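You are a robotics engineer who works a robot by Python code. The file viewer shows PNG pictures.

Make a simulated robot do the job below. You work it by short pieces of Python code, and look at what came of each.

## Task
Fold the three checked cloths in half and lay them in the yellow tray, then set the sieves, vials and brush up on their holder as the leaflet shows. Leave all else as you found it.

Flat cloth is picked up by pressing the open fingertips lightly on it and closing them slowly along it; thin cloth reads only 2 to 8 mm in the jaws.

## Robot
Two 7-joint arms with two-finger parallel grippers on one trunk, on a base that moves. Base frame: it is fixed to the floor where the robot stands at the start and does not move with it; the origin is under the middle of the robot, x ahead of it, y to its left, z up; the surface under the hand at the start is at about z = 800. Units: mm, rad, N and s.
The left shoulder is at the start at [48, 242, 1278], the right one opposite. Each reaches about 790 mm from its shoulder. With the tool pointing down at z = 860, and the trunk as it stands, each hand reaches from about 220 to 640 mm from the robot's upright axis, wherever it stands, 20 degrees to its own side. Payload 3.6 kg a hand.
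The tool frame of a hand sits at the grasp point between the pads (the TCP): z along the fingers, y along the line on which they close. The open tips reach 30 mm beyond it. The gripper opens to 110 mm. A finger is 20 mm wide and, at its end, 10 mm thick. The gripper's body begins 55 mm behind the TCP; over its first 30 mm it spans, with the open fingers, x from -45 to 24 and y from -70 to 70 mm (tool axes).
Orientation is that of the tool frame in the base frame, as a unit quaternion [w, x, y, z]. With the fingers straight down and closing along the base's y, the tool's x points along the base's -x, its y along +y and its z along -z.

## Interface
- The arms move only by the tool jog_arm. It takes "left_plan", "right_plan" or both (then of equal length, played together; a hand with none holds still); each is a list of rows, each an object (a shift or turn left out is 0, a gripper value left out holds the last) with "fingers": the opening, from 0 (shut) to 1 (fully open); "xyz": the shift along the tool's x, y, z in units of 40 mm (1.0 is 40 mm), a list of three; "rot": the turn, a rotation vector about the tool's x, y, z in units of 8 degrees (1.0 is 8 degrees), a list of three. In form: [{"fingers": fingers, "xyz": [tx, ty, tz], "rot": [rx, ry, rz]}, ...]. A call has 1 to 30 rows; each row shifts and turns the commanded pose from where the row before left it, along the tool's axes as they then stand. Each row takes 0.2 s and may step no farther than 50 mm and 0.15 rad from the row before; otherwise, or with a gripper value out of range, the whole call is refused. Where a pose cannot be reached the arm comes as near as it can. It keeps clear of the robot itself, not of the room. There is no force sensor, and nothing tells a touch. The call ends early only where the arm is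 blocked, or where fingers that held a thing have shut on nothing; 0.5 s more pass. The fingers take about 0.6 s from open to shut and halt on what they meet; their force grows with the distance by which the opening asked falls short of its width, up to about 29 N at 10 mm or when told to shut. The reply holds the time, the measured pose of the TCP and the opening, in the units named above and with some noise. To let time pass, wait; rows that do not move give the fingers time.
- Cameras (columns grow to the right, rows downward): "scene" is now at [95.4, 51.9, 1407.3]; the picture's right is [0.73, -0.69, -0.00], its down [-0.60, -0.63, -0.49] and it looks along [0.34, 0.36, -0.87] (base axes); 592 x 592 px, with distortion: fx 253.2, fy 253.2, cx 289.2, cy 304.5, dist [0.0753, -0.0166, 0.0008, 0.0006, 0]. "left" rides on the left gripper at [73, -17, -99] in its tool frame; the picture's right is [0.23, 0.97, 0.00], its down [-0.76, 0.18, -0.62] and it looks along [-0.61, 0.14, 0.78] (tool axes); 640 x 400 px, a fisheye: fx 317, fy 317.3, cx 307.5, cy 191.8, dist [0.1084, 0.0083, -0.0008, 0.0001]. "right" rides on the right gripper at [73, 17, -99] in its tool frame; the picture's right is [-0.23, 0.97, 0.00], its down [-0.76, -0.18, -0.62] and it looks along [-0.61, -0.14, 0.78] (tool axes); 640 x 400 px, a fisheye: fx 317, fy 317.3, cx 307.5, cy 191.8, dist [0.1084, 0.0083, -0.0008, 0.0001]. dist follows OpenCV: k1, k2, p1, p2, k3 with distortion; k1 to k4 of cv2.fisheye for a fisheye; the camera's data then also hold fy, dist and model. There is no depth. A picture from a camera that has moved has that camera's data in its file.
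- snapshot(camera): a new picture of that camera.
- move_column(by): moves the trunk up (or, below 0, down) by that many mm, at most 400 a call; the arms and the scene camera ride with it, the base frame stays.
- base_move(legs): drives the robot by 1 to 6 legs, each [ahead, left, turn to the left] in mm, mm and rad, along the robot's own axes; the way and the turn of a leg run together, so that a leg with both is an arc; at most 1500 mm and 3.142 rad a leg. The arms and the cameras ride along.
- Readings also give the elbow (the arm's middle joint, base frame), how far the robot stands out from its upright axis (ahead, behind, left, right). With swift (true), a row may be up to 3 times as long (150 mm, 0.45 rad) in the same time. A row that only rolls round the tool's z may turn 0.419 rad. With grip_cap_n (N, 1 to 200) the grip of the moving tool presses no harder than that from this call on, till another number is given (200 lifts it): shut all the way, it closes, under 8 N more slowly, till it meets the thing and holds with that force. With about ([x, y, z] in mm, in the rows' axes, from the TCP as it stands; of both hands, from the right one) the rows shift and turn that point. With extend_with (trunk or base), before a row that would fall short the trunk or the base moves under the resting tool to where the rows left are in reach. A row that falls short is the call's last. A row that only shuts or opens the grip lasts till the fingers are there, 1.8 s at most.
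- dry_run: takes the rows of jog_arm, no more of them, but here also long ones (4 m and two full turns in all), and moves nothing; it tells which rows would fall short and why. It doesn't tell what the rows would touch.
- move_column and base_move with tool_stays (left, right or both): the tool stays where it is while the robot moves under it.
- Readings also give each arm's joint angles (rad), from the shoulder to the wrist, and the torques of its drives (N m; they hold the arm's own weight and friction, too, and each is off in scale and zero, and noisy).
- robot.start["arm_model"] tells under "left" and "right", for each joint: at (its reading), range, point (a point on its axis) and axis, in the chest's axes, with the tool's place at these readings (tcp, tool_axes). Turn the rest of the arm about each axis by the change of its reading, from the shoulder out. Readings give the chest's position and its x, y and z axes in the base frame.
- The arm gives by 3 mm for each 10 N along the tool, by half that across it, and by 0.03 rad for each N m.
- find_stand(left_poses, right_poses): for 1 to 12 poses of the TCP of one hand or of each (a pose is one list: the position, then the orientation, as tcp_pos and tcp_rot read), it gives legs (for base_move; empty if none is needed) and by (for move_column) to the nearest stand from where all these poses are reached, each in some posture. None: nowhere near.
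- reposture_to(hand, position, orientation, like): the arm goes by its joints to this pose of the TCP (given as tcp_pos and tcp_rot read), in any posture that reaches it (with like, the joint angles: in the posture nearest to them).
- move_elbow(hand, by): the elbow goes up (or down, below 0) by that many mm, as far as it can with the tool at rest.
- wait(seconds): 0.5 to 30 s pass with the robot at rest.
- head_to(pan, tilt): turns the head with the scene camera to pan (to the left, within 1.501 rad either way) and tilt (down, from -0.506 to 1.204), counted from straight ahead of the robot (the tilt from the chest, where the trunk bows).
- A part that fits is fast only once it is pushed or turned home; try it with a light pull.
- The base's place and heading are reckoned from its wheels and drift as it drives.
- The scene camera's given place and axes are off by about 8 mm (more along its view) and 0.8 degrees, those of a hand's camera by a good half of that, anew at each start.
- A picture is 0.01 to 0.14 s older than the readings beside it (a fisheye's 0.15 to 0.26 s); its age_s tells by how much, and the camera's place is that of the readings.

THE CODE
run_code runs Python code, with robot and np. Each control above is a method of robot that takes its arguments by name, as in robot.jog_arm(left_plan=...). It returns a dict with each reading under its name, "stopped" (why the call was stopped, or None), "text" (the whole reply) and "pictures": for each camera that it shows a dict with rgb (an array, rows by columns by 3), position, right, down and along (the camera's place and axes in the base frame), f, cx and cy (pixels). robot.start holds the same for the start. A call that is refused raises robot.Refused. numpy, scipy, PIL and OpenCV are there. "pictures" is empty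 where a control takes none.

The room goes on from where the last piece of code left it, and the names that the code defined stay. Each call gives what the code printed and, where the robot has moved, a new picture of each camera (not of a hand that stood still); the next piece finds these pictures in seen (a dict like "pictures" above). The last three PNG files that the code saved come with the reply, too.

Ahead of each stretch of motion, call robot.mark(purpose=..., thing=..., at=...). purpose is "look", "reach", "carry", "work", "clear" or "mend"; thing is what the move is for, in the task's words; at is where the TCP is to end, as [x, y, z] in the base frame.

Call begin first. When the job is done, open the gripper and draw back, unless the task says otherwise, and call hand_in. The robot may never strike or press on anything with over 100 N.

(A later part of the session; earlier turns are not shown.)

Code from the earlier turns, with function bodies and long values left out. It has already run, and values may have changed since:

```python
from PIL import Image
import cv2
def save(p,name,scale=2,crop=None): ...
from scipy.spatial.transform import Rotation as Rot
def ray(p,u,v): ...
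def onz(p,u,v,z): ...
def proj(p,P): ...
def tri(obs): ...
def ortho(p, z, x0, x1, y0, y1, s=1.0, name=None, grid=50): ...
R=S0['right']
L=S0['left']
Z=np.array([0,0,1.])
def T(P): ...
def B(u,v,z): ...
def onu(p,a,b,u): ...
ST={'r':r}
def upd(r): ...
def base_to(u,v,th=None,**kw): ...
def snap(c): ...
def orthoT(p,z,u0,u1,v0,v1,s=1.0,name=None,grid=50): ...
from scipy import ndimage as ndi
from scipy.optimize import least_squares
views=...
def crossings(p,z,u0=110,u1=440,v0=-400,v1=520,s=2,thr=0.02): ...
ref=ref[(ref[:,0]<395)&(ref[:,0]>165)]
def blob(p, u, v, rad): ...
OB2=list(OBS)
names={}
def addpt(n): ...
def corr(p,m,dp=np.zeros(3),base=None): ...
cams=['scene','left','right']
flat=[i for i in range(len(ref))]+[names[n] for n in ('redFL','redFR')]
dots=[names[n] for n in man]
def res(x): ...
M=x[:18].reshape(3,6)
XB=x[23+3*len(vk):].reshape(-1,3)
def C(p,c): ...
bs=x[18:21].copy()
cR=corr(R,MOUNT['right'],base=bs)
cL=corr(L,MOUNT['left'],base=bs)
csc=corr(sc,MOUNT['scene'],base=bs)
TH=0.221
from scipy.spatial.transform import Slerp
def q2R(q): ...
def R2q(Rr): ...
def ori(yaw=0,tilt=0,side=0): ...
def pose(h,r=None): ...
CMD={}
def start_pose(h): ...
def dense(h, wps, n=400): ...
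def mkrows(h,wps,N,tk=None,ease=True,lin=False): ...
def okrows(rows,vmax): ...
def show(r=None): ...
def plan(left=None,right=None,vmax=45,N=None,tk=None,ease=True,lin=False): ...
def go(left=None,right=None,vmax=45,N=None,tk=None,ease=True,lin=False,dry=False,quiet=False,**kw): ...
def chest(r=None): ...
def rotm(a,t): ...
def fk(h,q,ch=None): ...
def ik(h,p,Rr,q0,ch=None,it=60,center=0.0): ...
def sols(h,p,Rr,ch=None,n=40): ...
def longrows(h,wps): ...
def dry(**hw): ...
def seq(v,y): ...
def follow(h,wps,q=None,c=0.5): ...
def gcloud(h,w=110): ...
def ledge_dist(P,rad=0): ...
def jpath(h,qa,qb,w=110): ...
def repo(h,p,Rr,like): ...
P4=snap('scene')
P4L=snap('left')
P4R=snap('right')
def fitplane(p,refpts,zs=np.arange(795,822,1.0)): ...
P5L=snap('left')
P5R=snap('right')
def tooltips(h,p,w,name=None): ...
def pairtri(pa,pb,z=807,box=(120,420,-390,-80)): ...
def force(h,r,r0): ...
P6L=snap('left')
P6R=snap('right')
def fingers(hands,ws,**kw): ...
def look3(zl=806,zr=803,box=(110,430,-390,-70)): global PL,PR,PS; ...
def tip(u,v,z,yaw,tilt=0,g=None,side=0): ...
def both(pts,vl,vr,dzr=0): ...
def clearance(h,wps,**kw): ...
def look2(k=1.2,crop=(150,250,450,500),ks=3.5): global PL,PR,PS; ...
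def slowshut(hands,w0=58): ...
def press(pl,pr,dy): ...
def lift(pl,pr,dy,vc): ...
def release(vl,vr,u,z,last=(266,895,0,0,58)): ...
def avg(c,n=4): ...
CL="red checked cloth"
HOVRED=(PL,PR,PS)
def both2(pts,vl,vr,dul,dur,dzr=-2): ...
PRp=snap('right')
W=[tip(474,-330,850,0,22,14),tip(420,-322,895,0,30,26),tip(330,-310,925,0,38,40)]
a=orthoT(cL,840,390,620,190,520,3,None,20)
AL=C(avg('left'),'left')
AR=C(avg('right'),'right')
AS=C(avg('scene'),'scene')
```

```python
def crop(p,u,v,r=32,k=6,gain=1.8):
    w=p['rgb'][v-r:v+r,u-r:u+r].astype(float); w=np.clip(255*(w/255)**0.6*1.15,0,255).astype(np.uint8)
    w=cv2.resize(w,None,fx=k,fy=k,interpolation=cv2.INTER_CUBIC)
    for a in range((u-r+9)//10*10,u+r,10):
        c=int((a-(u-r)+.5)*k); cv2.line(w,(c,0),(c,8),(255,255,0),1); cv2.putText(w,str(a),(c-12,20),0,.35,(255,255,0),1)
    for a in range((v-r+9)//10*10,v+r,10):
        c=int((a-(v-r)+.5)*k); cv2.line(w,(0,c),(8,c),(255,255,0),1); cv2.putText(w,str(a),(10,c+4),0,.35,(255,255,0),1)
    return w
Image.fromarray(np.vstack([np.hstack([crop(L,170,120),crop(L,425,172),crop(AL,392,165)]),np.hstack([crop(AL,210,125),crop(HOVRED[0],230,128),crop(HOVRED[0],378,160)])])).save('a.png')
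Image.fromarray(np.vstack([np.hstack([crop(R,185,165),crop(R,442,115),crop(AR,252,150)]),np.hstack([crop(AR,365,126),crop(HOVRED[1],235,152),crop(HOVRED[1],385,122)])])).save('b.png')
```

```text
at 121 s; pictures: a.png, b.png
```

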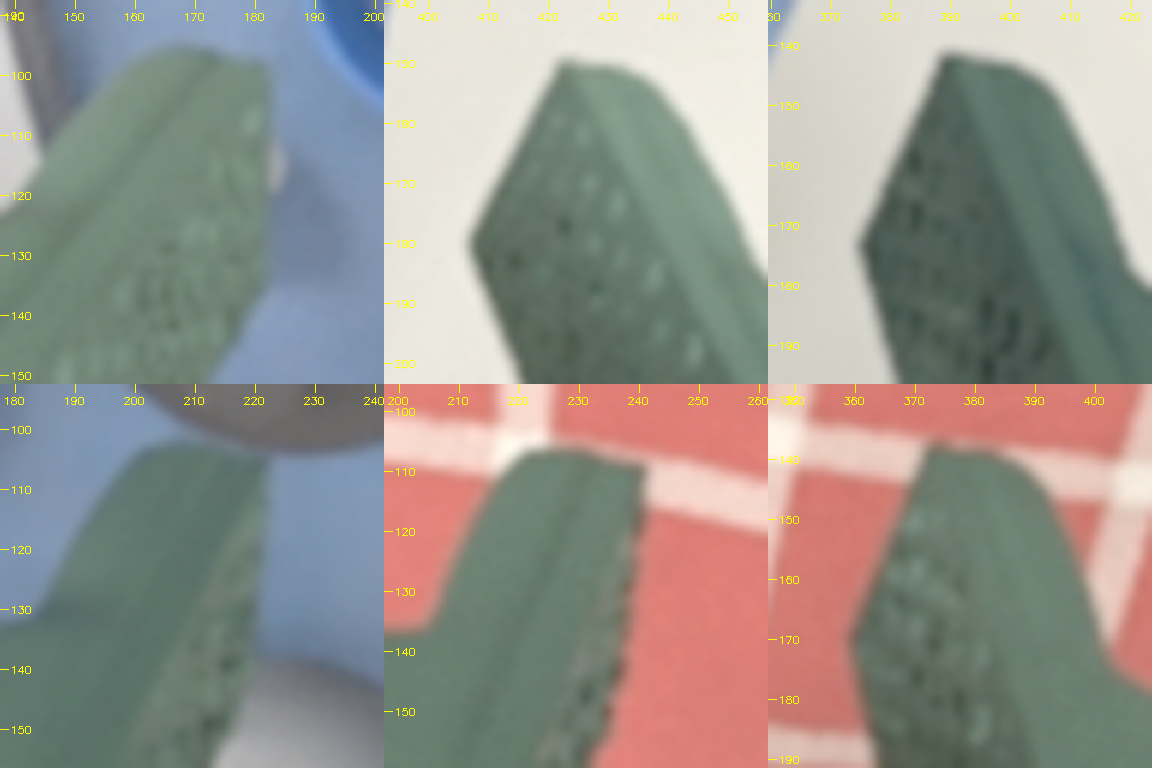

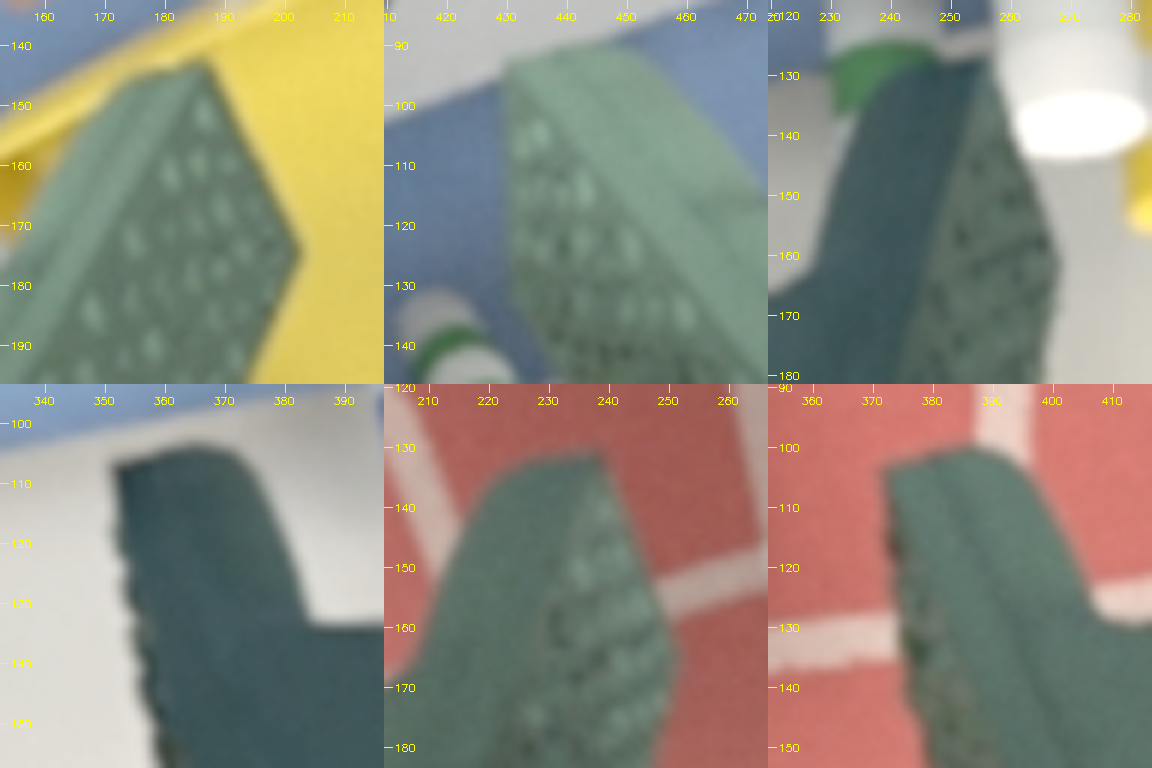

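```python
FT={'left':[(110,-1,1,182.8,98.0),(110,1,1,422,149),(110,1,-1,406.5,180),(74.4,1,1,388.8,141),(74.4,1,-1,375,173.2),(74.4,-1,1,222.8,105),(57.8,-1,1,241.3,109.3),(57.8,1,1,372.3,137),(57.8,1,-1,359,170)],
'right':[(110,-1,1,187,142),(110,-1,-1,203,174.5),(110,1,1,429.3,93),(40.6,-1,1,256.3,127),(40.6,-1,-1,268.3,161),(40.6,1,1,350.8,106.5),(58.1,-1,1,238.8,130.3),(58.1,-1,-1,252,164.5),(58.1,1,1,371,103.3)]}
# nominal camera in the tool frame
NOM={}
for h in('left','right'):
    acc=[]
    for i in range(8):
        rr=robot.snapshot(camera=h); p=rr['pictures'][h]; t,Rr=pose(h,rr) if h+'_tcp_pos' in rr else pose(h)
        acc.append([Rr.inv().apply(np.array(p['position'])-t)]+[Rr.inv().apply(p[k]) for k in('right','down','along')])
    a=np.mean(acc,0); print(h,a.round(4),np.std(acc,0).max(1).round(4))
    NOM[h]=dict(p,position=a[0],right=a[1],down=a[2],along=a[3])
print(list(rr.keys()))
```

```text
left [[ 7.38244e+01 -1.74147e+01 -9.91654e+01]
 [ 2.26800e-01  9.73900e-01  9.00000e-04]
 [-7.60100e-01  1.77600e-01 -6.25000e-01]
 [-6.08900e-01  1.41000e-01  7.80600e-01]] [0. 0. 0. 0.]
right [[ 7.28117e+01  1.66721e+01 -9.96901e+01]
 [-2.28800e-01  9.73500e-01  7.00000e-04]
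 [-7.60900e-01 -1.78500e-01 -6.23700e-01]
 [-6.07100e-01 -1.43300e-01  7.81600e-01]] [0. 0. 0. 0.]
['stopped', 'text', 'taken', 'pictures']
at 121 s; pictures: none, as the robot has not moved
```

```python
for h,s in(('left',1),('right',-1)):
    NOM[h].update(position=np.array([73.3,-17.04*s,-99.4]),right=np.array([0.2278*s,0.9737,0.0]),down=np.array([-0.7605,0.178*s,-0.6244]),along=np.array([-0.608,0.1422*s,0.7811]))
V2=dict(views)
V2.update({'P4':(P4,'scene',2,0),'P4L':(P4L,'left',2,0),'P4R':(P4R,'right',2,0),'P5L':(P5L,'left',2,0),'P5R':(P5R,'right',2,0),'P6L':(P6L,'left',2,0),'P6R':(P6R,'right',2,0)})
OB3=list(OB2)
XTr=np.array([T(q) for q in XB[:len(ref)]])
for k in ('P4','P4L','P4R','P5L','P5R','P6L','P6R'):
    p,c,_,_=V2[k]; q=C(p,c); z={'scene':809,'left':807,'right':805}[c]
    cr=crossings(q,z,120,420,-390,520 if c=='scene' else -80,thr=0.03 if c=='scene' else 0.06); n=0
    off=np.array([0,-4.]) if c=='right' else np.zeros(2)
    for a in cr:
        d=np.linalg.norm(XTr[:,:2]+off-a[:2],axis=1); i=d.argmin()
        if d[i]<8: OB3.append((k,i,proj(q,B(a[0],a[1],z))[0])); n+=1
    print(k,n)
vk2=list(V2); byv2={k:(np.array([j for kk,j,q in OB3 if kk==k]),np.array([q for kk,j,q in OB3 if kk==k])) for k in vk2}
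post={'L':0,'P3L':0,'R':1,'P3R':1,'P4L':2,'P5L':2,'P6L':2,'P4R':3,'P5R':3,'P6R':3}
def unpack(x):
    i=0;out=[]
    for n,sh in [(18,(3,6)),(6,(2,3)),(4,(4,)),(24,(4,6)),(6*len(vk2),(-1,6))]:
        out.append(x[i:i+n].reshape(sh)); i+=n
    return out+[x[i:].reshape(-1,3)]
def res2(x):
    M,bs,(zt,zd,g,hw),PO,D,X=unpack(x); out=[]
    for n,k in enumerate(vk2):
        p,c,st,_=V2[k]; e6=D[n]+(PO[post[k]] if k in post else 0)
        q=corr(p,M[cams.index(c)],e6[3:],{0:bs[0],1:None,2:bs[1]}[st]); Rj=Rot.from_rotvec(e6[:3]).as_matrix()
        for a in ('right','down','along'): q[a]=Rj@q[a]
        e=(proj(q,X[byv2[k][0]])-byv2[k][1])/(0.8 if k[:2] in('P5','P6') else 0.4)
        out.append((e/np.sqrt(np.sqrt(1+e**2/2))/np.sqrt(np.sqrt(1+e**2/16))).ravel())
    for h in('left','right'):
        f=np.array(FT[h]); q=corr(NOM[h],M[cams.index(h)])
        out.append(((proj(q,np.stack([f[:,2]*hw,f[:,1]*(f[:,0]+g)/2,np.full(len(f),30.)],1))-f[:,3:])/0.6).ravel())
    out+=[M[0,:3]/0.009,M[0,3:]/np.array([4,4,8]),M[1:,:3].ravel()/0.006,M[1:,3:].ravel()/3,(bs/np.array([4,4,.006])).ravel(),(PO/np.array([.004]*3+[2.2]*3)).ravel(),(D/np.array([.0015]*3+[.5]*3)).ravel(),
      (X[flat,2]-zt)/.3,(X[dots,2]-zd)/.3,[(X[names['tabFL'],2]-zt+2)/1,(X[names['tabNR'],2]-zt+2)/1,g/3,(hw-10)/.5,(zt-804.8-PO[2,5])/.5,(zt-801.3-PO[3,5])/.5]]
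    return np.concatenate(out)
x0=np.concatenate([M.ravel(),bs,[0,0,0],[805,826,2,10],np.zeros(24+6*len(vk2)),XB.ravel()])
sol2=least_squares(res2,x0,x_scale='jac',max_nfev=25)
M2,bs2,sc2,PO,D2,XB2=unpack(sol2.x); print(sol2.cost,len(sol2.fun)); np.set_printoptions(suppress=True)
print(M2.round(4),bs2.round(3),sc2.round(2),PO.round(3),sep='\n')
print(np.sqrt(np.diag(np.linalg.inv(sol2.jac.T@sol2.jac)))[:28].round(4))
for n,i in names.items(): print(n,T(XB2[i]))
```

```text
P4 49
P4L 19
P4R 15
P5L 8
P5R 8
P6L 8
P6R 8
72.95163880373127 1011
[[ -0.0063  -0.0029  -0.0185   2.7046   2.6229 -12.3852]
 [ -0.0038   0.0082   0.0006   0.4008   0.6782   3.7619]
 [ -0.0027   0.0027  -0.005   -0.1311   3.3488   5.0466]]
[[-0.471 -0.935  0.007]
 [-0.257  0.826 -0.002]]
[803.55 822.69   2.22   9.56]
[[ 0.003  0.001 -0.    -0.007  1.674 -1.892]
 [ 0.003 -0.002 -0.002  0.836  2.326  1.575]
 [ 0.001 -0.003 -0.004 -0.544 -0.031 -1.318]
 [-0.    -0.002 -0.001  0.819  1.489  2.335]]
[0.0017 0.0017 0.0016 0.962  1.3367 1.0868 0.0032 0.0029 0.0019 0.473
 0.4768 0.5285 0.0031 0.0028 0.002  0.4394 0.4648 0.5536 0.7405 0.8768
 0.0013 1.1522 1.1598 0.0018 1.2135 1.3379 0.29   0.0925]
dw [436.4 103.1 822.7]
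db [436.5  71.2 822.7]
dg [436.6  39.4 822.7]
dy [436.5   7.6 822.7]
dr [436.7 -24.3 822.7]
dn [436.8 -56.3 822.7]
ledL [ 412.5   56.8 1173.6]
ledR [ 418.5 -396.3 1166.7]
topL [ 573.8   44.2 1439.7]
topR [ 569.4 -376.7 1439.4]
tabFL [612.9 506.4 801.1]
tabNR [ 120.2 -387.1  801.4]
redFL [384.8 473.6 803.5]
redFR [389.2 224.7 803.6]
at 121 s; pictures: none, as the robot has not moved
```

```python
MOUNT={c:M2[i].copy() for i,c in enumerate(cams)}
def cav(c,n=3): return C(avg(c,n),c)
AL=cav('left');AR=cav('right');AS=cav('scene')
dd=np.array([onz(AR,*blob(AR,a,b,rd),822) for a,b,rd in [(245,33,8),(205,46,7),(169,58,7),(135,71,6),(105,82,5.5),(79,93,5)]])
d=np.polyfit(np.arange(6),dd,1)[0]; TH=float(np.arctan2(d[0],-d[1])); print(TH,np.linalg.norm(d))
U=np.array([np.cos(TH),np.sin(TH),0]);V=np.array([-np.sin(TH),np.cos(TH),0])
print([T(a) for a in dd]); show()
orthoT(AS,836,380,640,-100,520,2,'a.png',20)
orthoT(AL,836,380,640,150,520,3,'b.png',20)
orthoT(AR,822,380,640,-100,350,2.6,'c.png',20);
```

```text
0.2514507946148706 31.092391450878107
[array([433.4, 107.8, 822. ]), array([433.4,  76.6, 822. ]), array([433.4,  45.5, 822. ]), array([433.7,  14.3, 822. ]), array([433.5, -16.7, 822. ]), array([433.4, -47.6, 822. ])]
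left [377.  435.3 955.4] grip 74.4  q [1.578, 0.904, -1.993, 2.152, 1.361, -1.36, 1.803] elb [ 237.4  687.5 1251. ] tq [10.05, -1.56, 6.76, 2.03, -0.13, -0.19, 0.19]
right [380.2 146.3 948.7] grip 40.6  q [1.403, 0.394, -1.972, 2.096, 1.031, -1.799, 2.51] elb [ 300.4 -120.5 1195. ] tq [13.57, -1.01, 5.78, 2.8, -0.49, -0.45, 0.02]
t 121.4 stopped None chest [  -1.   219.6 1279.4]
at 121 s; pictures: a.png, b.png, c.png
```

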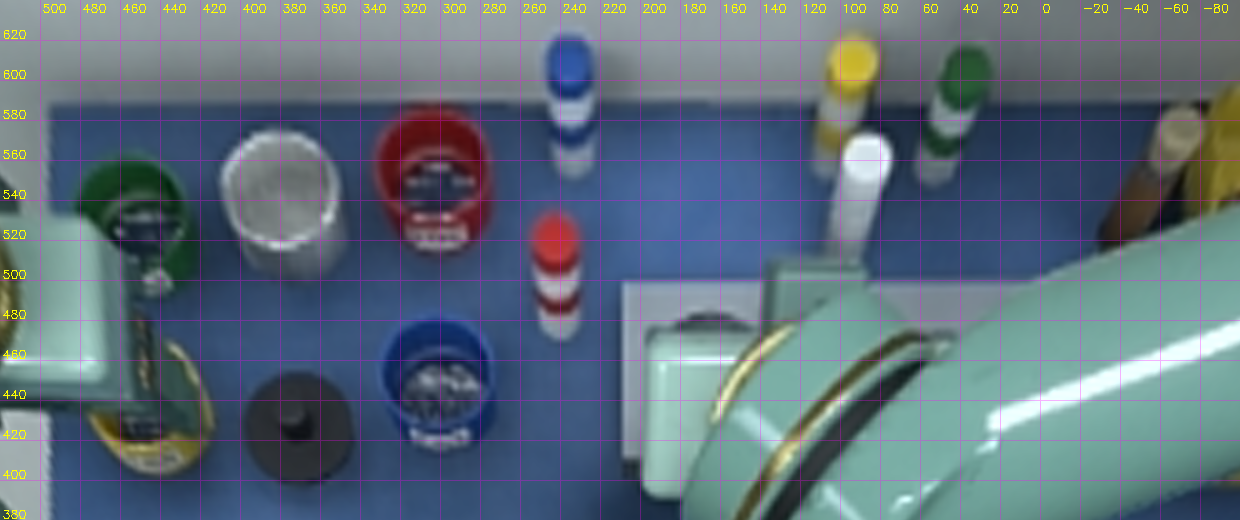

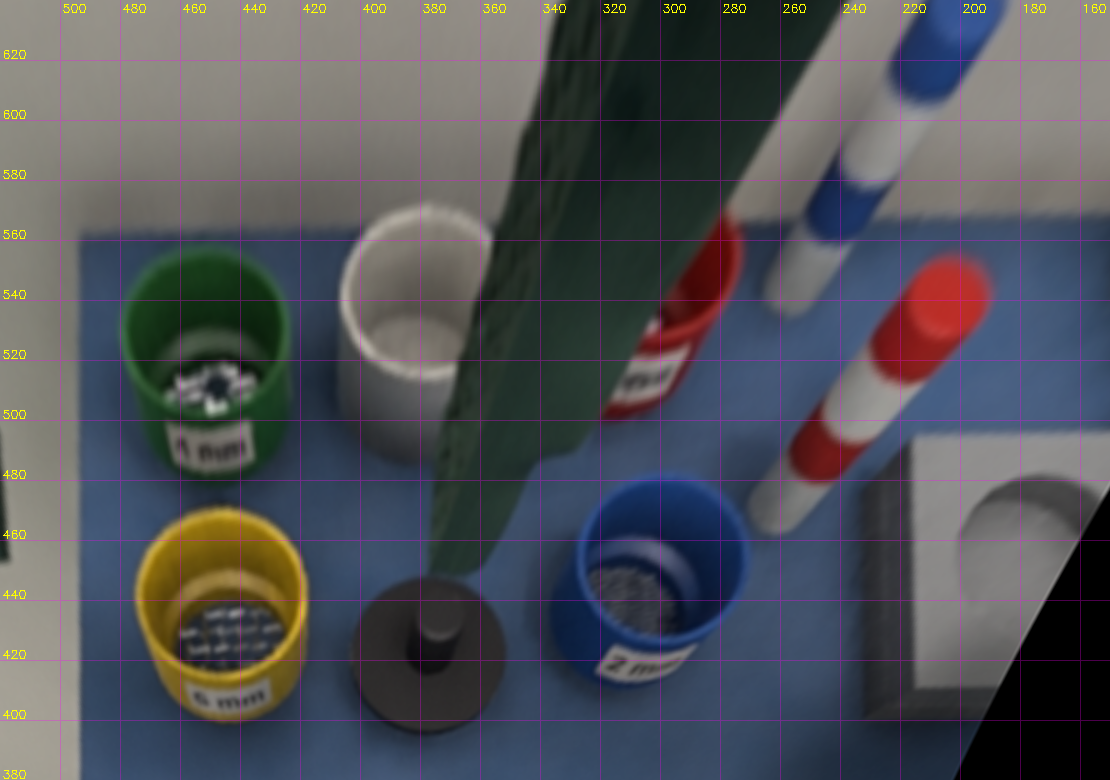

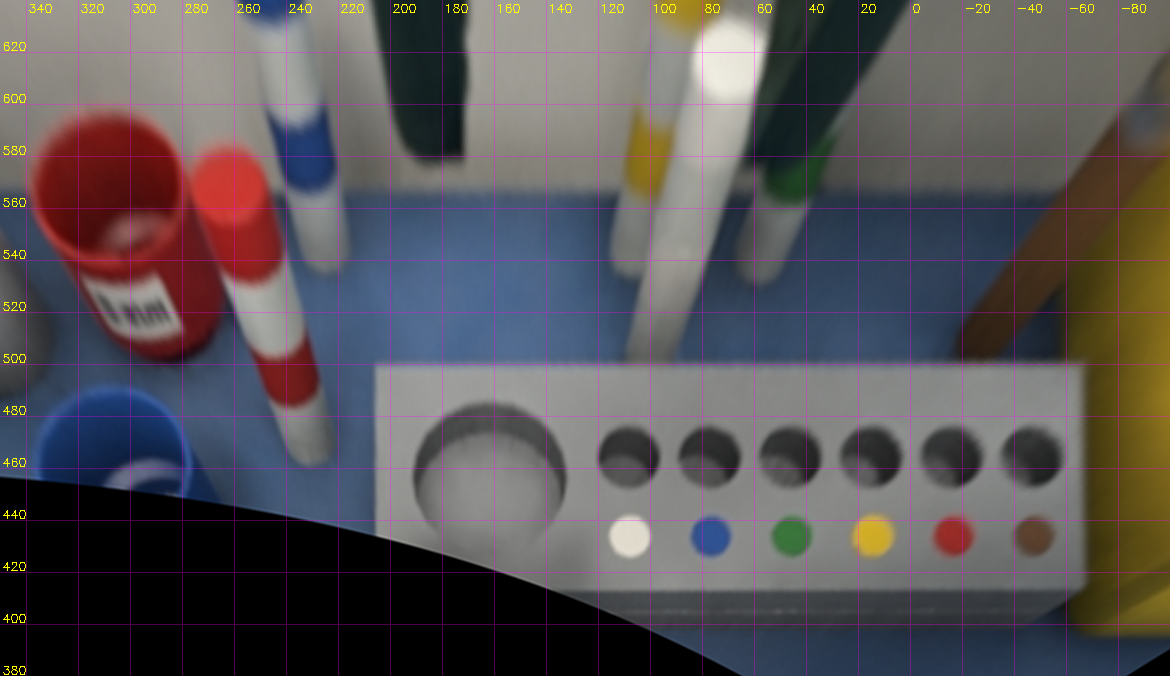

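```python
def samp(im,uv):
    return np.stack([ndi.map_coordinates(im[...,k],[uv[...,1],uv[...,0]],order=3,mode='nearest',prefilter=False) for k in range(3)],-1)
def circ(c,r,ang): return B(*c)+r*(np.outer(np.cos(ang),U)+np.outer(np.sin(ang),V))
def edges(p,c,r,win=3,mode='edge',arcs=None,n=120,out=None):
    im=np.log(p['rgb'].astype(float)+12); ang=np.arange(n)*2*np.pi/n
    if arcs: ang=np.array([a for a in ang if any((np.degrees(a)-lo)%360<=(hi-lo) for lo,hi in arcs)])
    rs=np.arange(-win-1,win+1.01,.1); pts=[];wt=[]
    for a in ang:
        P=B(*c)+np.outer(r+rs,U*np.cos(a)+V*np.sin(a)); uv=proj(p,P)
        if (uv<1).any() or (uv[:,0]>im.shape[1]-2).any() or (uv[:,1]>im.shape[0]-2).any(): continue
        s=samp(im,uv)
        if mode=='edge': g=np.linalg.norm(ndi.gaussian_filter1d(s,3,axis=0,order=1),axis=1)
        elif mode=='ridge': g=-ndi.gaussian_filter1d(s.mean(1),7,order=2,truncate=6)
        elif mode=='out+': g=ndi.gaussian_filter1d(s.mean(1),3,order=1)
        elif mode=='out-': g=-ndi.gaussian_filter1d(s.mean(1),3,order=1)
        else: g=-ndi.gaussian_filter1d(s@np.array(mode,float),3,order=1)
        k=10+g[10:-10].argmax()
        if 10<k<len(rs)-11: pts.append(uv[k]); wt.append(g[k])
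    pts=np.array(pts); wt=np.array(wt)
    return pts[wt>0.25*np.median(wt)]
def fitc(ps,c,r,free='uv',win=3,mode='edge',arcs=None,it=2,verbose=True):
    if isinstance(ps,dict): ps=[ps]; arcs=[arcs]
    elif arcs is None: arcs=[None]*len(ps)
    v=np.array(list(c)+[r],float); idx=['uvzr'.index(a) for a in free]
    for k in range(it):
        E=[edges(p,v[:3],v[3],win if k==0 else min(win,1.5),mode,a) for p,a in zip(ps,arcs)]
        RY=[(np.array(p['position']),np.array([ray(p,*q)[1] for q in e])) for p,e in zip(ps,E)]
        def f(x):
            w=v.copy(); w[idx]=x; o=[]
            for O,D in RY:
                P=O+D*((w[2]-O[2])/D[:,2])[:,None]; o.append(np.linalg.norm((P-B(*w[:3]))[:,:2],axis=1)-w[3])
            return np.concatenate(o)
        s=least_squares(f,v[idx],loss='soft_l1',f_scale=.5); s=least_squares(f,s.x,loss='cauchy',f_scale=.3); v[idx]=s.x
    if verbose: print(v.round(2),'inl %d/%d'%((np.abs(s.fun)<.5).sum(),len(s.fun)))
    return v
def overlay(p,cs,box=None,k=3,name=None,gam=.7):
    im=np.clip(255*(p['rgb']/255.)**gam,0,255).astype(np.uint8); im=cv2.resize(im,None,fx=k,fy=k,interpolation=cv2.INTER_CUBIC)
    for c in cs:
        uv=(proj(p,circ(c[:3],c[3],np.arange(48)*2*np.pi/48))+.5)*k-.5
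        for a in uv: cv2.circle(im,(int(round(a[0])),int(round(a[1]))),1,(255,0,255) if len(c)<5 else c[4],-1)
    if box: im=im[box[1]*k:box[3]*k,box[0]*k:box[2]*k]
    im=np.ascontiguousarray(im[::-1,::-1])
    if name: Image.fromarray(im).save(name)
    return im
print('holes right cam')
H=[fitc(AR,(464,108.3-31*i,822),12,'uvr',2,'out+') for i in range(6)]
rec=fitc(AR,(456,161.5,822),29.4,'uvr',2,'out+',[(-100,100)])
print('rims left+scene')
for n,c in dict(yellow=(442,446),blue=(454,299),green=(529,451),white=(543,378)).items():
    print(n); fitc(AL,(*c,836),27.3,'uvr',2.5,'ridge'); 
print('scene')
for n,c in dict(blue=(452,301),white=(545,380),red=(557,303)).items():
    print(n); fitc(AS,(*c,836),27.3,'uvr',3,'ridge')
```

```text
holes right cam
[463.78 108.19 822.    11.43] inl 120/120
[463.79  77.16 822.    11.37] inl 120/120
[463.82  46.22 822.    11.36] inl 119/120
[463.86  15.21 822.    11.29] inl 118/120
[463.93 -15.77 822.    11.17] inl 118/120
[464.07 -46.57 822.    11.01] inl 100/120
[455.48 161.6  822.    29.24] inl 67/67
rims left+scene
yellow
[441.77 446.13 836.    27.28] inl 119/120
blue
[453.91 298.79 836.    27.43] inl 120/120
green
[529.82 451.68 836.    27.05] inl 98/112
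white
[542.04 378.01 836.    27.01] inl 86/95
scene
blue
[454.75 301.93 836.    27.77] inl 90/114
white
[544.88 379.98 836.    27.3 ] inl 96/118
red
[557.98 303.91 836.    27.81] inl 75/105
at 121 s; pictures: none, as the robot has not moved
```

```python
def zoom(p,box,k=6,gam=.7,step=10):
    w=p['rgb'][box[1]:box[3],box[0]:box[2]].astype(float); w=np.clip(255*(w/255)**gam,0,255).astype(np.uint8)
    w=cv2.resize(w,None,fx=k,fy=k,interpolation=cv2.INTER_CUBIC)
    for a in range((box[0]+step-1)//step*step,box[2],step):
        c=int((a-box[0]+.5)*k); cv2.line(w,(c,0),(c,8),(255,255,0),1); cv2.putText(w,str(a),(c-12,20),0,.35,(255,255,0),1)
    for a in range((box[1]+step-1)//step*step,box[3],step):
        c=int((a-box[1]+.5)*k); cv2.line(w,(0,c),(8,c),(255,255,0),1); cv2.putText(w,str(a),(10,c+4),0,.35,(255,255,0),1)
    return w
Image.fromarray(np.hstack([zoom(AR,(385,10,465,145),7),zoom(AL,(45,85,135,220),7)])).save('a.png')
Image.fromarray(zoom(AS,(265,305,400,370),9)).save('b.png')
```

```text
at 121 s; pictures: a.png, b.png
```

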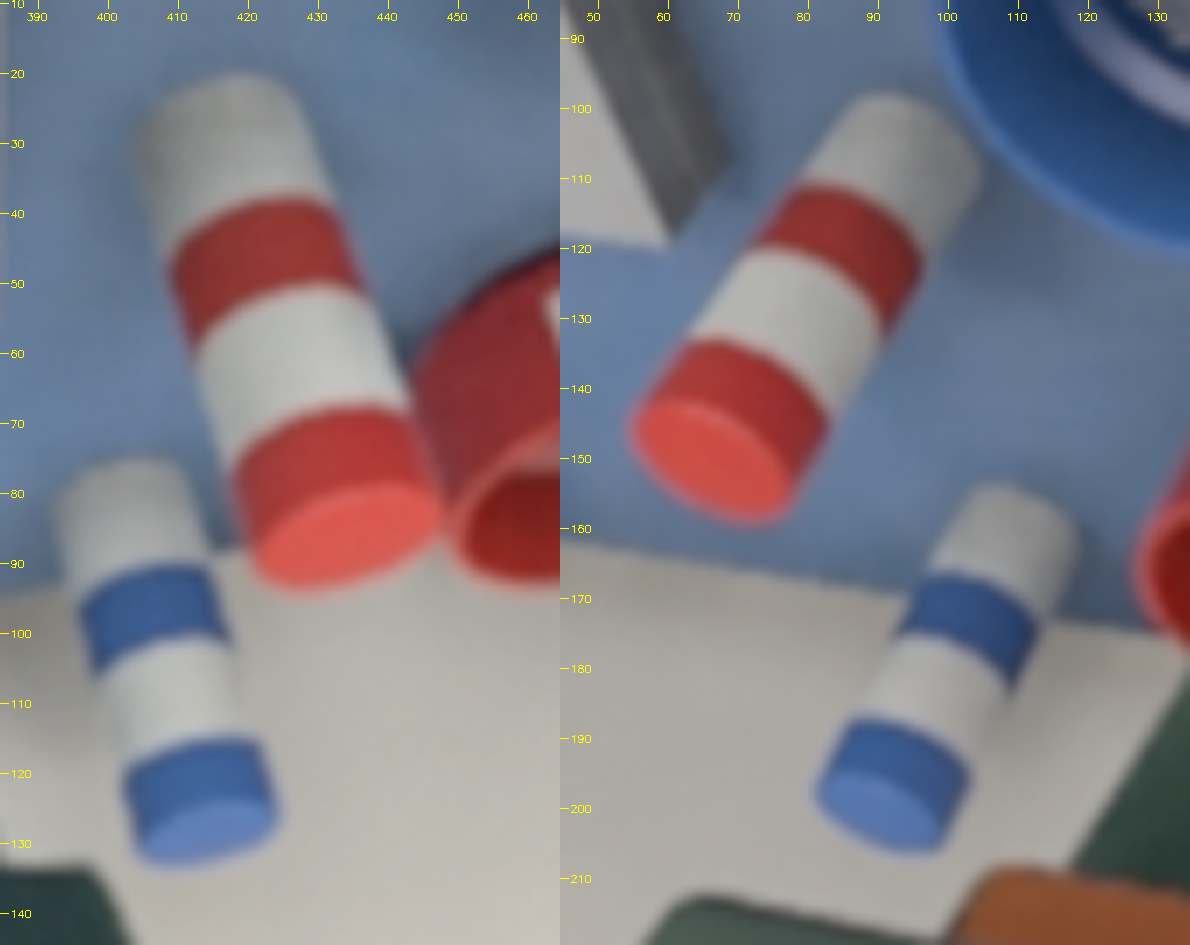

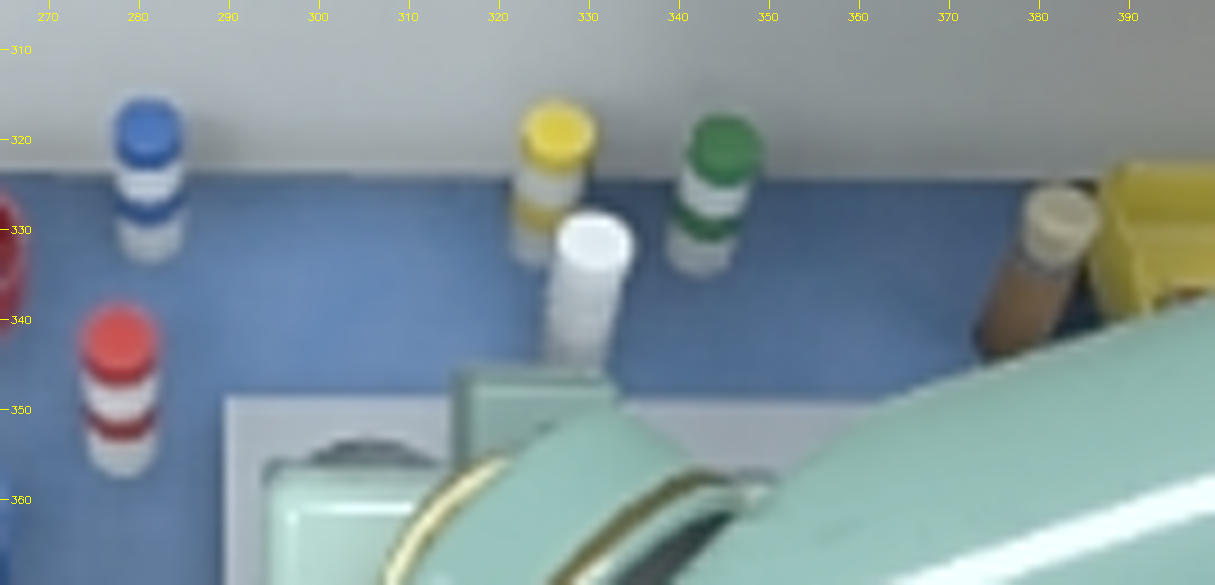

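```python
for n,ob in {'red':[(AR,434.3,86.2),(AL,66.3,150.3),(AS,277.9,341.9)],'blue':[(AR,414.6,128.6),(AL,90.5,200.6),(AS,281.1,318.7)],'white':[(AR,271.5,138.2),(AS,330.7,331.2)],'yellow':[(AR,290.3,152.5),(AS,326.8,319.1)],'brush':[(AR,149.5,180),(AS,382.7,327.8)]}.items():
    X,e=tri(ob); print(n,T(X),e,[T(onz(p,a,b,862))[:2] for p,a,b in ob])
print('green',T(onz(AS,345.3,320.5,862)))
print('base near edges',T(onz(AR,417.5,19.8,799)),T(onz(AR,403.5,75,799)),T(onz(AL,94,98.5,802)),T(onz(AL,110,154,802)))
print('wall foot',T(onz(AR,440,85.5,799)),T(onz(AL,70,165.5,802)),T(onz(AS,300,323.9,801.5)))
print('ledge',T(onu(AS,381,278,414)),T(onu(AS,381,282,414)),T(onu(AS,360,212,612)))
cs=[(498,242,862,11.5),(498,242,850,11.5),(498,242,800,10.5),(584,236,862,11.5),(584,236,850,11.5),(584,236,800,10.5)]
Image.fromarray(np.hstack([overlay(AR,cs,(385,10,465,145),6),overlay(AL,cs,(45,85,135,220),6)])).save('a.png')
Image.fromarray(zoom(AS,(345,195,420,300),8)).save('b.png')
```

```text
red [499.9 239.1 863.4] [4.1, 3.2, 2.3] [array([493.7, 237.7]), array([505.8, 233.1]), array([502.9, 240.8])]
blue [584.9 232.8 862.2] [3.7, 3.0, 1.7] [array([575.3, 231.3]), array([590.6, 228.1]), array([586.7, 234. ])]
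white [547.4  89.1 853.9] [0.7, 0.7] [array([529.9,  93.1]), array([541.3,  91.5])]
yellow [592.5  96.3 854.9] [0.2, 0.2] [array([574.7,  99.8]), array([586.5,  97.9])]
brush [548.9 -56.4 868.8] [1.6, 1.6] [array([563.8, -70.1]), array([555.6, -58.6])]
green [581.7  43.9 862. ]
base near edges [487.8 240.8 799. ] [572.9 234.7 799. ] [493.4 235.6 802. ] [578.3 230.2 802. ]
wall foot [610.8 282.9 799. ] [616.7 158.9 802. ] [617.  174.3 801.5]
ledge [ 414.    63.5 1167. ] [ 414.    61.2 1158.5] [ 612.    63.4 1181.1]
at 121 s; pictures: a.png, b.png
```

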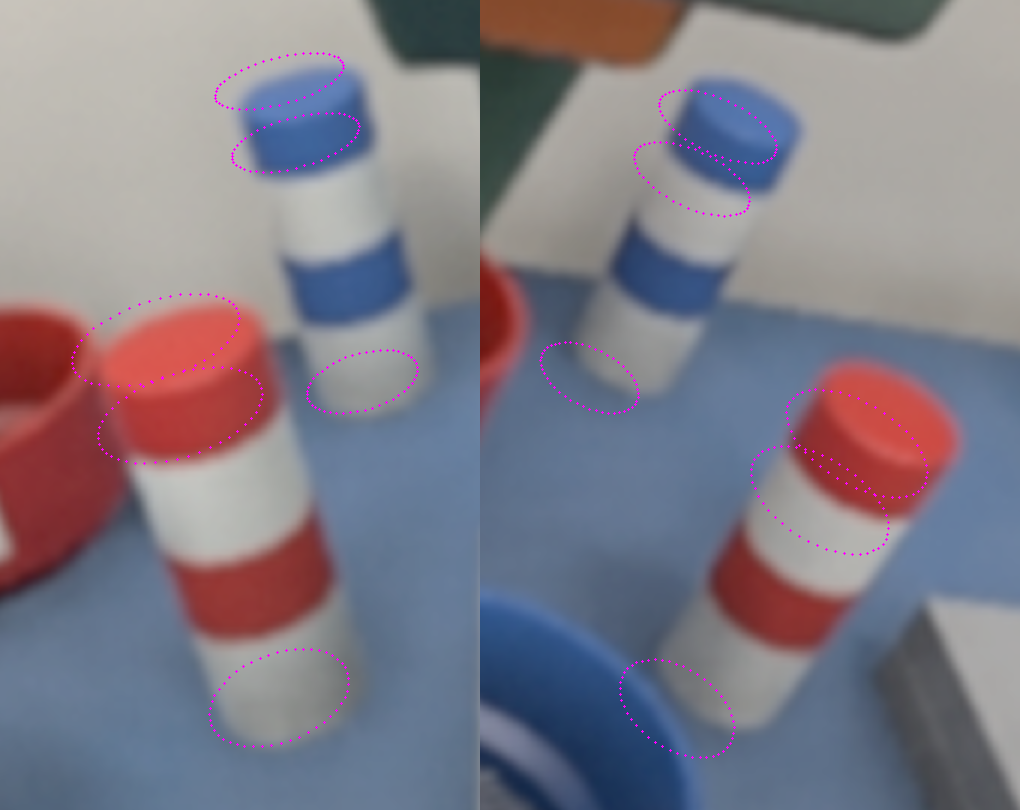

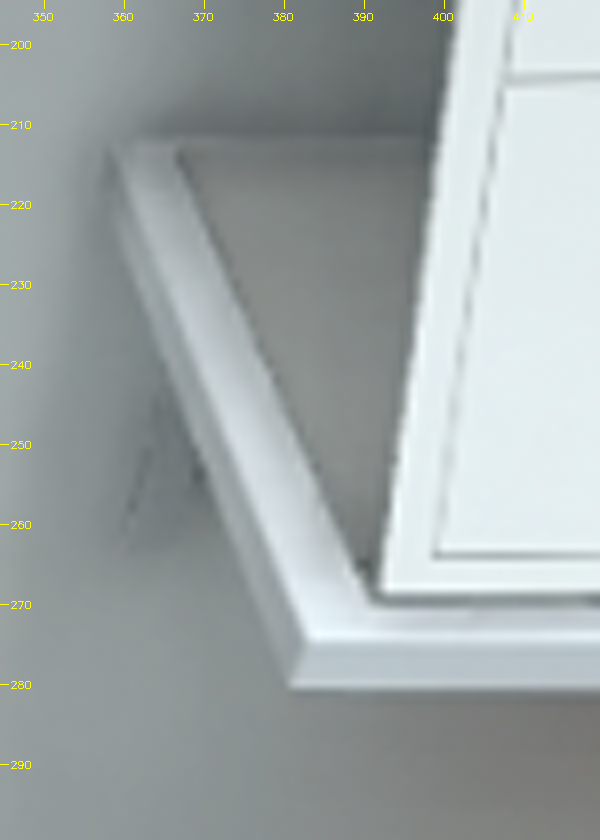

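```python
LED=dict(u=414,vl=63,vr=-392,z=1158)
def ledge_dist(P,rad=0):
    P=np.atleast_2d(P); t=np.stack([P@U,P@V,P[:,2]],1)
    du=np.maximum(LED['u']+np.clip(t[:,2]-1180,0,260)*.55-t[:,0],0); dv=np.maximum(np.maximum(t[:,1]-LED['vl'],LED['vr']-t[:,1]),0); dz=np.maximum(np.maximum(LED['z']-t[:,2],t[:,2]-1445),0)
    return np.sqrt(du**2+dv**2+dz**2).min()-rad
def gp(u,v,z,yaw,tilt,g=None,d=20):
    Rr=ori(yaw,tilt) if yaw==0 else Rot.from_rotvec(Z*np.radians(yaw))*ori(0,tilt)
    return (B(u,v,z)-Rr.apply([0,0,float(d)]),Rr,g)
def armclear(h,q,ch=None):
    t,Rm,pts,_=fk(h,q,ch); s=np.linspace(0,1,12)[:,None]
    return np.round([ledge_dist(pts[3],60),ledge_dist(pts[3]+(pts[5]-pts[3])*s,48),ledge_dist(pts[5],72)])
def swivels(h,w,q0,ch=None):
    q,e,m=ik(h,w[0],w[1],q0,ch,80,0)
    for q3 in (-2.2,-1.9,-1.6,-1.3,-1.0,-0.7):
        qq=q.copy()
        for k in range(25):
            t,Rm,pts,axs=fk(h,qq,ch); J=np.concatenate([np.cross(axs,t-pts).T/300,axs.T]); n=np.linalg.svd(J)[2][-1]
            qq=qq+n/n[2]*np.clip(q3-qq[2],-.08,.08); qq,e,m=ik(h,w[0],w[1],qq,ch,10,0)
        print('   ',qq.round(2),round(e,3),round(m,2),T(fk(h,qq,ch)[2][3]),armclear(h,qq,ch))
qr=ST['r']['right_joint angles']
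print('blue pick');swivels('right',gp(583,234,852,0,40),qr)
print('white hole, lifted');swivels('right',gp(470,106,885,80,40),qr)
print('brush hole, lifted');swivels('right',gp(470,-53,895,80,40),qr)
print('green pick lifted');swivels('right',gp(580,45,880,0,40),qr)
```

```text
blue pick
    [ 1.37 -0.15 -2.2   0.87  1.07 -0.91  1.9 ] 0.0 0.25 [ 304.1   43.7 1176.9] [ 50.  34. 152.]
    [ 1.24 -0.09 -1.9   0.87  0.9  -1.03  1.78] 0.0 0.31 [ 295.5   28.1 1147.8] [ 59.  45. 152.]
    [ 1.11 -0.06 -1.6   0.87  0.72 -1.12  1.65] 0.0 0.34 [ 280.8   22.3 1118.1] [ 79.  65. 152.]
    [ 0.97 -0.08 -1.3   0.87  0.52 -1.17  1.5 ] 0.0 0.32 [ 261.5   26.7 1090.9] [107.  85. 152.]
    [ 0.85 -0.14 -1.    0.87  0.32 -1.19  1.33] 0.0 0.27 [ 239.7   40.8 1068.9] [136. 106. 152.]
    [ 0.74 -0.23 -0.7   0.87  0.09 -1.17  1.14] 0.0 0.17 [ 217.7   63.6 1055.1] [162. 123. 152.]
white hole, lifted
    [ 1.54  0.58 -2.2   1.44 -0.76  0.47  1.71] 0.0 0.37 [ 282.8 -178.3 1230.5] [99.  2. 40.]
    [ 1.36  0.66 -1.9   1.44 -1.21  0.62  1.92] 0.0 0.67 [ 263.1 -194.9 1194.1] [99. 20. 40.]
    [ 1.17  0.68 -1.6   1.44 -1.52  0.8   1.98] 0.0 0.97 [ 243.6 -200.3 1158. ] [110.  34.  40.]
    [ 0.98  0.67 -1.3   1.44 -1.77  0.98  1.96] 0.0 1.04 [ 224.3 -196.2 1122. ] [133.  48.  40.]
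    [ 0.81  0.6  -1.    1.44 -2.02  1.19  1.89] 0.0 0.85 [ 204.9 -181.4 1085.7] [161.  57.  40.]
    [ 0.65  0.48 -0.7   1.44 -2.28  1.42  1.76] 0.0 0.58 [ 186.  -153.1 1049.9] [192.  64.  40.]
brush hole, lifted
    [ 1.55  0.86 -2.2   1.31 -0.67  0.82  1.21] 0.0 0.37 [ 230.  -247.1 1238.1] [156.  10.  30.]
    [ 1.38  0.92 -1.9   1.31 -0.97  0.91  1.35] 0.0 0.67 [ 212.9 -256.4 1211.7] [159.  19.  30.]
    [ 1.19  0.94 -1.6   1.31 -1.23  1.01  1.43] 0.0 0.97 [ 198.3 -259.5 1185.5] [159.  27.  30.]
    [ 1.01  0.92 -1.3   1.31 -1.46  1.14  1.46] 0.0 1.21 [ 185.4 -257.1 1158.6] [169.  36.  30.]
    [ 0.84  0.88 -1.    1.31 -1.69  1.28  1.46] 0.0 1.18 [ 173.8 -248.7 1129.9] [182.  42.  30.]
    [ 0.69  0.79 -0.7   1.31 -1.94  1.46  1.42] 0.0 0.92 [ 163.9 -232.1 1098.6] [197.  48.  30.]
green pick lifted
    [ 1.52  0.41 -2.2   1.41  0.81 -0.85  1.94] 0.0 0.37 [ 304.5 -129.9 1223.9] [74. -1. 45.]
    [ 1.35  0.49 -1.9   1.41  0.8  -0.97  1.75] 0.0 0.67 [ 285.5 -149.9 1183.8] [71. 19. 45.]
    [ 1.16  0.52 -1.6   1.41  0.76 -1.08  1.58] 0.0 0.92 [ 264.6 -156.7 1143.9] [90. 39. 45.]
    [ 0.97  0.5  -1.3   1.41  0.71 -1.17  1.41] 0.0 0.9 [ 242.2 -151.6 1104.8] [120.  55.  45.]
    [ 0.8   0.43 -1.    1.41  0.63 -1.25  1.23] 0.0 0.83 [ 218.7 -133.7 1067.2] [155.  65.  45.]
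    [ 0.64  0.3  -0.7   1.41  0.53 -1.3   1.02] 0.0 0.71 [ 194.8 -100.5 1033.3] [192.  69.  45.]
at 121 s; pictures: none, as the robot has not moved
```

```python
def simulate(h,wps,q,ch=None,pr=True):
    t,Rm,_,_=fk(h,q,ch); pp,Rp=t,Rot.from_matrix(Rm)
    for p,Rr,*_ in wps:
        sl=Slerp([0,1],Rot.concatenate([Rp,Rr])); mm=9;ee=0;cl=np.full(3,999.);q6=9
        for s in np.linspace(.05,1,20):
            q,e,m=ik(h,pp+(p-pp)*s,sl(s),q,ch,8,0); mm=min(mm,m);ee=max(ee,e);cl=np.minimum(cl,armclear(h,q,ch));q6=min(q6,abs(q[5]))
        pp,Rp=p,Rr
        if pr: print('  ',T(p),q.round(2),'e',round(ee,3),'m',round(mm,2),'q6',round(q6,2),T(fk(h,q,ch)[2][3]),cl)
    return q
def swivel_to(h,q,z):
    t,Rm,_,_=fk(h,q); Rr=Rot.from_matrix(Rm); q=np.array(q)
    for k in range(60):
        tt,Rm,pts,axs=fk(h,q); J=np.concatenate([np.cross(axs,tt-pts).T/300,axs.T]); n=np.linalg.svd(J)[2][-1]
        dz=(fk(h,q+n*1e-3)[2][3][2]-pts[3][2])/1e-3
        q,_,_=ik(h,t,Rr,q+n*np.clip((z-pts[3][2])/dz,-.06,.06),None,8,0)
    return q
q=swivel_to('right',qr,1085); print(q.round(2))
q=simulate('right',[gp(500,215,915,0,40),gp(583,234,852,0,40),gp(570,225,900,0,40),gp(470,60,910,35,40),gp(440,-40,900,70,40)],q)
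c0,A0=chest(); ch2=(c0-V*150,A0)
q2=simulate('right',[gp(470,74,880,70,40),gp(470,74,855,70,40),gp(470,60,890,60,40),gp(540,93,852,20,40),gp(540,93,885,20,40),gp(470,106,880,70,40),gp(470,106,855,70,40),gp(480,80,900,50,40),gp(582,45,852,0,40),gp(575,45,900,0,40),gp(470,42,890,70,40),gp(470,42,855,70,40),gp(480,40,900,50,40),gp(585,98,852,0,40),gp(560,60,900,20,40),gp(470,10,890,70,40),gp(540,-55,860,20,40),gp(470,-53,890,70,40)],simulate('right',[gp(440,-190,900,70,40)],q,ch2,False),ch2)
```

```text
[ 0.92  0.46 -1.47  2.1   0.9  -2.03  2.18]
   [487.1 215.  930.3] [ 1.05  0.2  -1.48  1.56  0.8  -1.66  1.92] e 0.0 m 0.44 q6 1.66 [ 273.7  -58.3 1104.7] [90. 69. 99.]
   [570.1 234.  867.3] [ 1.09 -0.06 -1.55  0.87  0.69 -1.13  1.63] e 0.0 m 0.34 q6 1.13 [ 278.    22.3 1113.6] [ 83.  65. 109.]
   [557.1 225.  915.3] [ 1.12  0.06 -1.5   1.16  0.77 -1.36  1.7 ] e 0.0 m 0.35 q6 1.14 [ 287.4  -16.2 1123.1] [ 71.  44. 117.]
   [459.5  52.6 925.3] [ 1.19  0.86 -1.68  1.88  0.83 -0.77  0.99] e 0.0 m 0.51 q6 0.77 [ 212.4 -243.7 1175.9] [72. 41. 24.]
   [435.6 -52.1 915.3] [ 1.3   1.06 -1.8   1.6   2.28 -0.67 -0.98] e 0.0 m 0.51 q6 0.34 [ 175.1 -283.5 1210.5] [144.  44.  27.]
   [465.6  61.9 895.3] [ 1.48  0.34 -2.13  1.45  1.63 -0.29 -0.05] e 0.0 m 0.43 q6 0.29 [ 309.8 -256.4 1212.4] [62.  9. 28.]
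   [465.6  61.9 870.3] [ 1.41  0.32 -2.11  1.38  1.67 -0.27 -0.15] e 0.0 m 0.43 q6 0.27 [ 305.9 -250.7 1191.3] [54. 10. 46.]
   [463.6  48.9 905.3] [ 1.4   0.44 -1.98  1.58  1.1  -0.47  0.57] e 0.0 m 0.4 q6 0.24 [ 295.6 -284.4 1194.6] [55. 18. 36.]
   [527.9  88.6 867.3] [ 1.1   0.14 -1.64  1.21  0.7  -1.    1.42] e 0.0 m 0.54 q6 0.5 [ 281.2 -190.5 1113.5] [62. 28. 38.]
   [527.9  88.6 900.3] [ 1.15  0.17 -1.62  1.32  0.77 -1.09  1.43] e 0.0 m 0.54 q6 1.0 [ 288.2 -201.4 1127.2] [69. 47. 40.]
   [465.6  93.9 895.3] [ 1.4   0.29 -2.    1.4   1.53 -0.41  0.05] e 0.0 m 0.57 q6 0.41 [ 307.8 -240.7 1189.4] [50. 16. 40.]
   [465.6  93.9 870.3] [ 1.34  0.27 -2.    1.33  1.56 -0.37 -0.04] e 0.0 m 0.57 q6 0.37 [ 303.7 -233.  1172. ] [48. 17. 46.]
   [471.7  70.2 915.3] [ 1.28  0.4  -1.78  1.6   0.95 -0.73  0.88] e 0.0 m 0.56 q6 0.37 [ 289.6 -272.9 1165. ] [49. 29. 27.]
   [569.1  45.  867.3] [ 1.08  0.07 -1.55  1.03  0.69 -1.15  1.64] e 0.0 m 0.48 q6 0.76 [ 280.1 -170.4 1110.9] [66. 37. 29.]
   [562.1  45.  915.3] [ 1.13  0.15 -1.5   1.23  0.78 -1.33  1.69] e 0.0 m 0.48 q6 1.16 [ 287.8 -192.8 1125. ] [70. 31. 25.]
   [465.6  29.9 905.3] [ 1.39  0.48 -1.95  1.52  1.62 -0.45 -0.12] e 0.0 m 0.58 q6 0.44 [ 289.6 -297.9 1193.8] [69. 18. 26.]
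   [465.6  29.9 870.3] [ 1.31  0.45 -1.93  1.42  1.66 -0.41 -0.24] e 0.0 m 0.62 q6 0.41 [ 285.7 -287.6 1169.8] [66. 19. 37.]
   [471.7  30.2 915.3] [ 1.26  0.52 -1.75  1.65  0.98 -0.71  0.78] e 0.0 m 0.6 q6 0.38 [ 274.8 -306.4 1164.7] [66. 35. 27.]
   [572.1  98.  867.3] [ 1.07 -0.12 -1.51  0.78  0.66 -1.11  1.59] e 0.0 m 0.28 q6 0.74 [ 273.4 -108.7 1112.6] [78. 41. 29.]
   [547.9  55.6 915.3] [ 1.14  0.25 -1.54  1.34  0.81 -1.08  1.31] e 0.0 m 0.3 q6 1.08 [ 285.7 -225.8 1129.3] [71. 32. 25.]
   [465.6  -2.1 905.3] [ 1.32  0.59 -1.84  1.54  1.67 -0.52 -0.23] e 0.0 m 0.68 q6 0.5 [ 271.3 -325.2 1181.9] [72. 26. 26.]
   [527.9 -59.4 875.3] [ 1.04  0.55 -1.51  1.5   0.71 -0.91  1.2 ] e 0.0 m 0.7 q6 0.47 [ 243.7 -315.  1117.8] [84. 28. 37.]
   [465.6 -65.1 905.3] [ 1.33  0.73 -1.85  1.56  1.9  -0.52 -0.52] e 0.0 m 0.63 q6 0.4 [ 248.9 -362.6 1191.8] [103.  30.  35.]
at 121 s; pictures: none, as the robot has not moved
```

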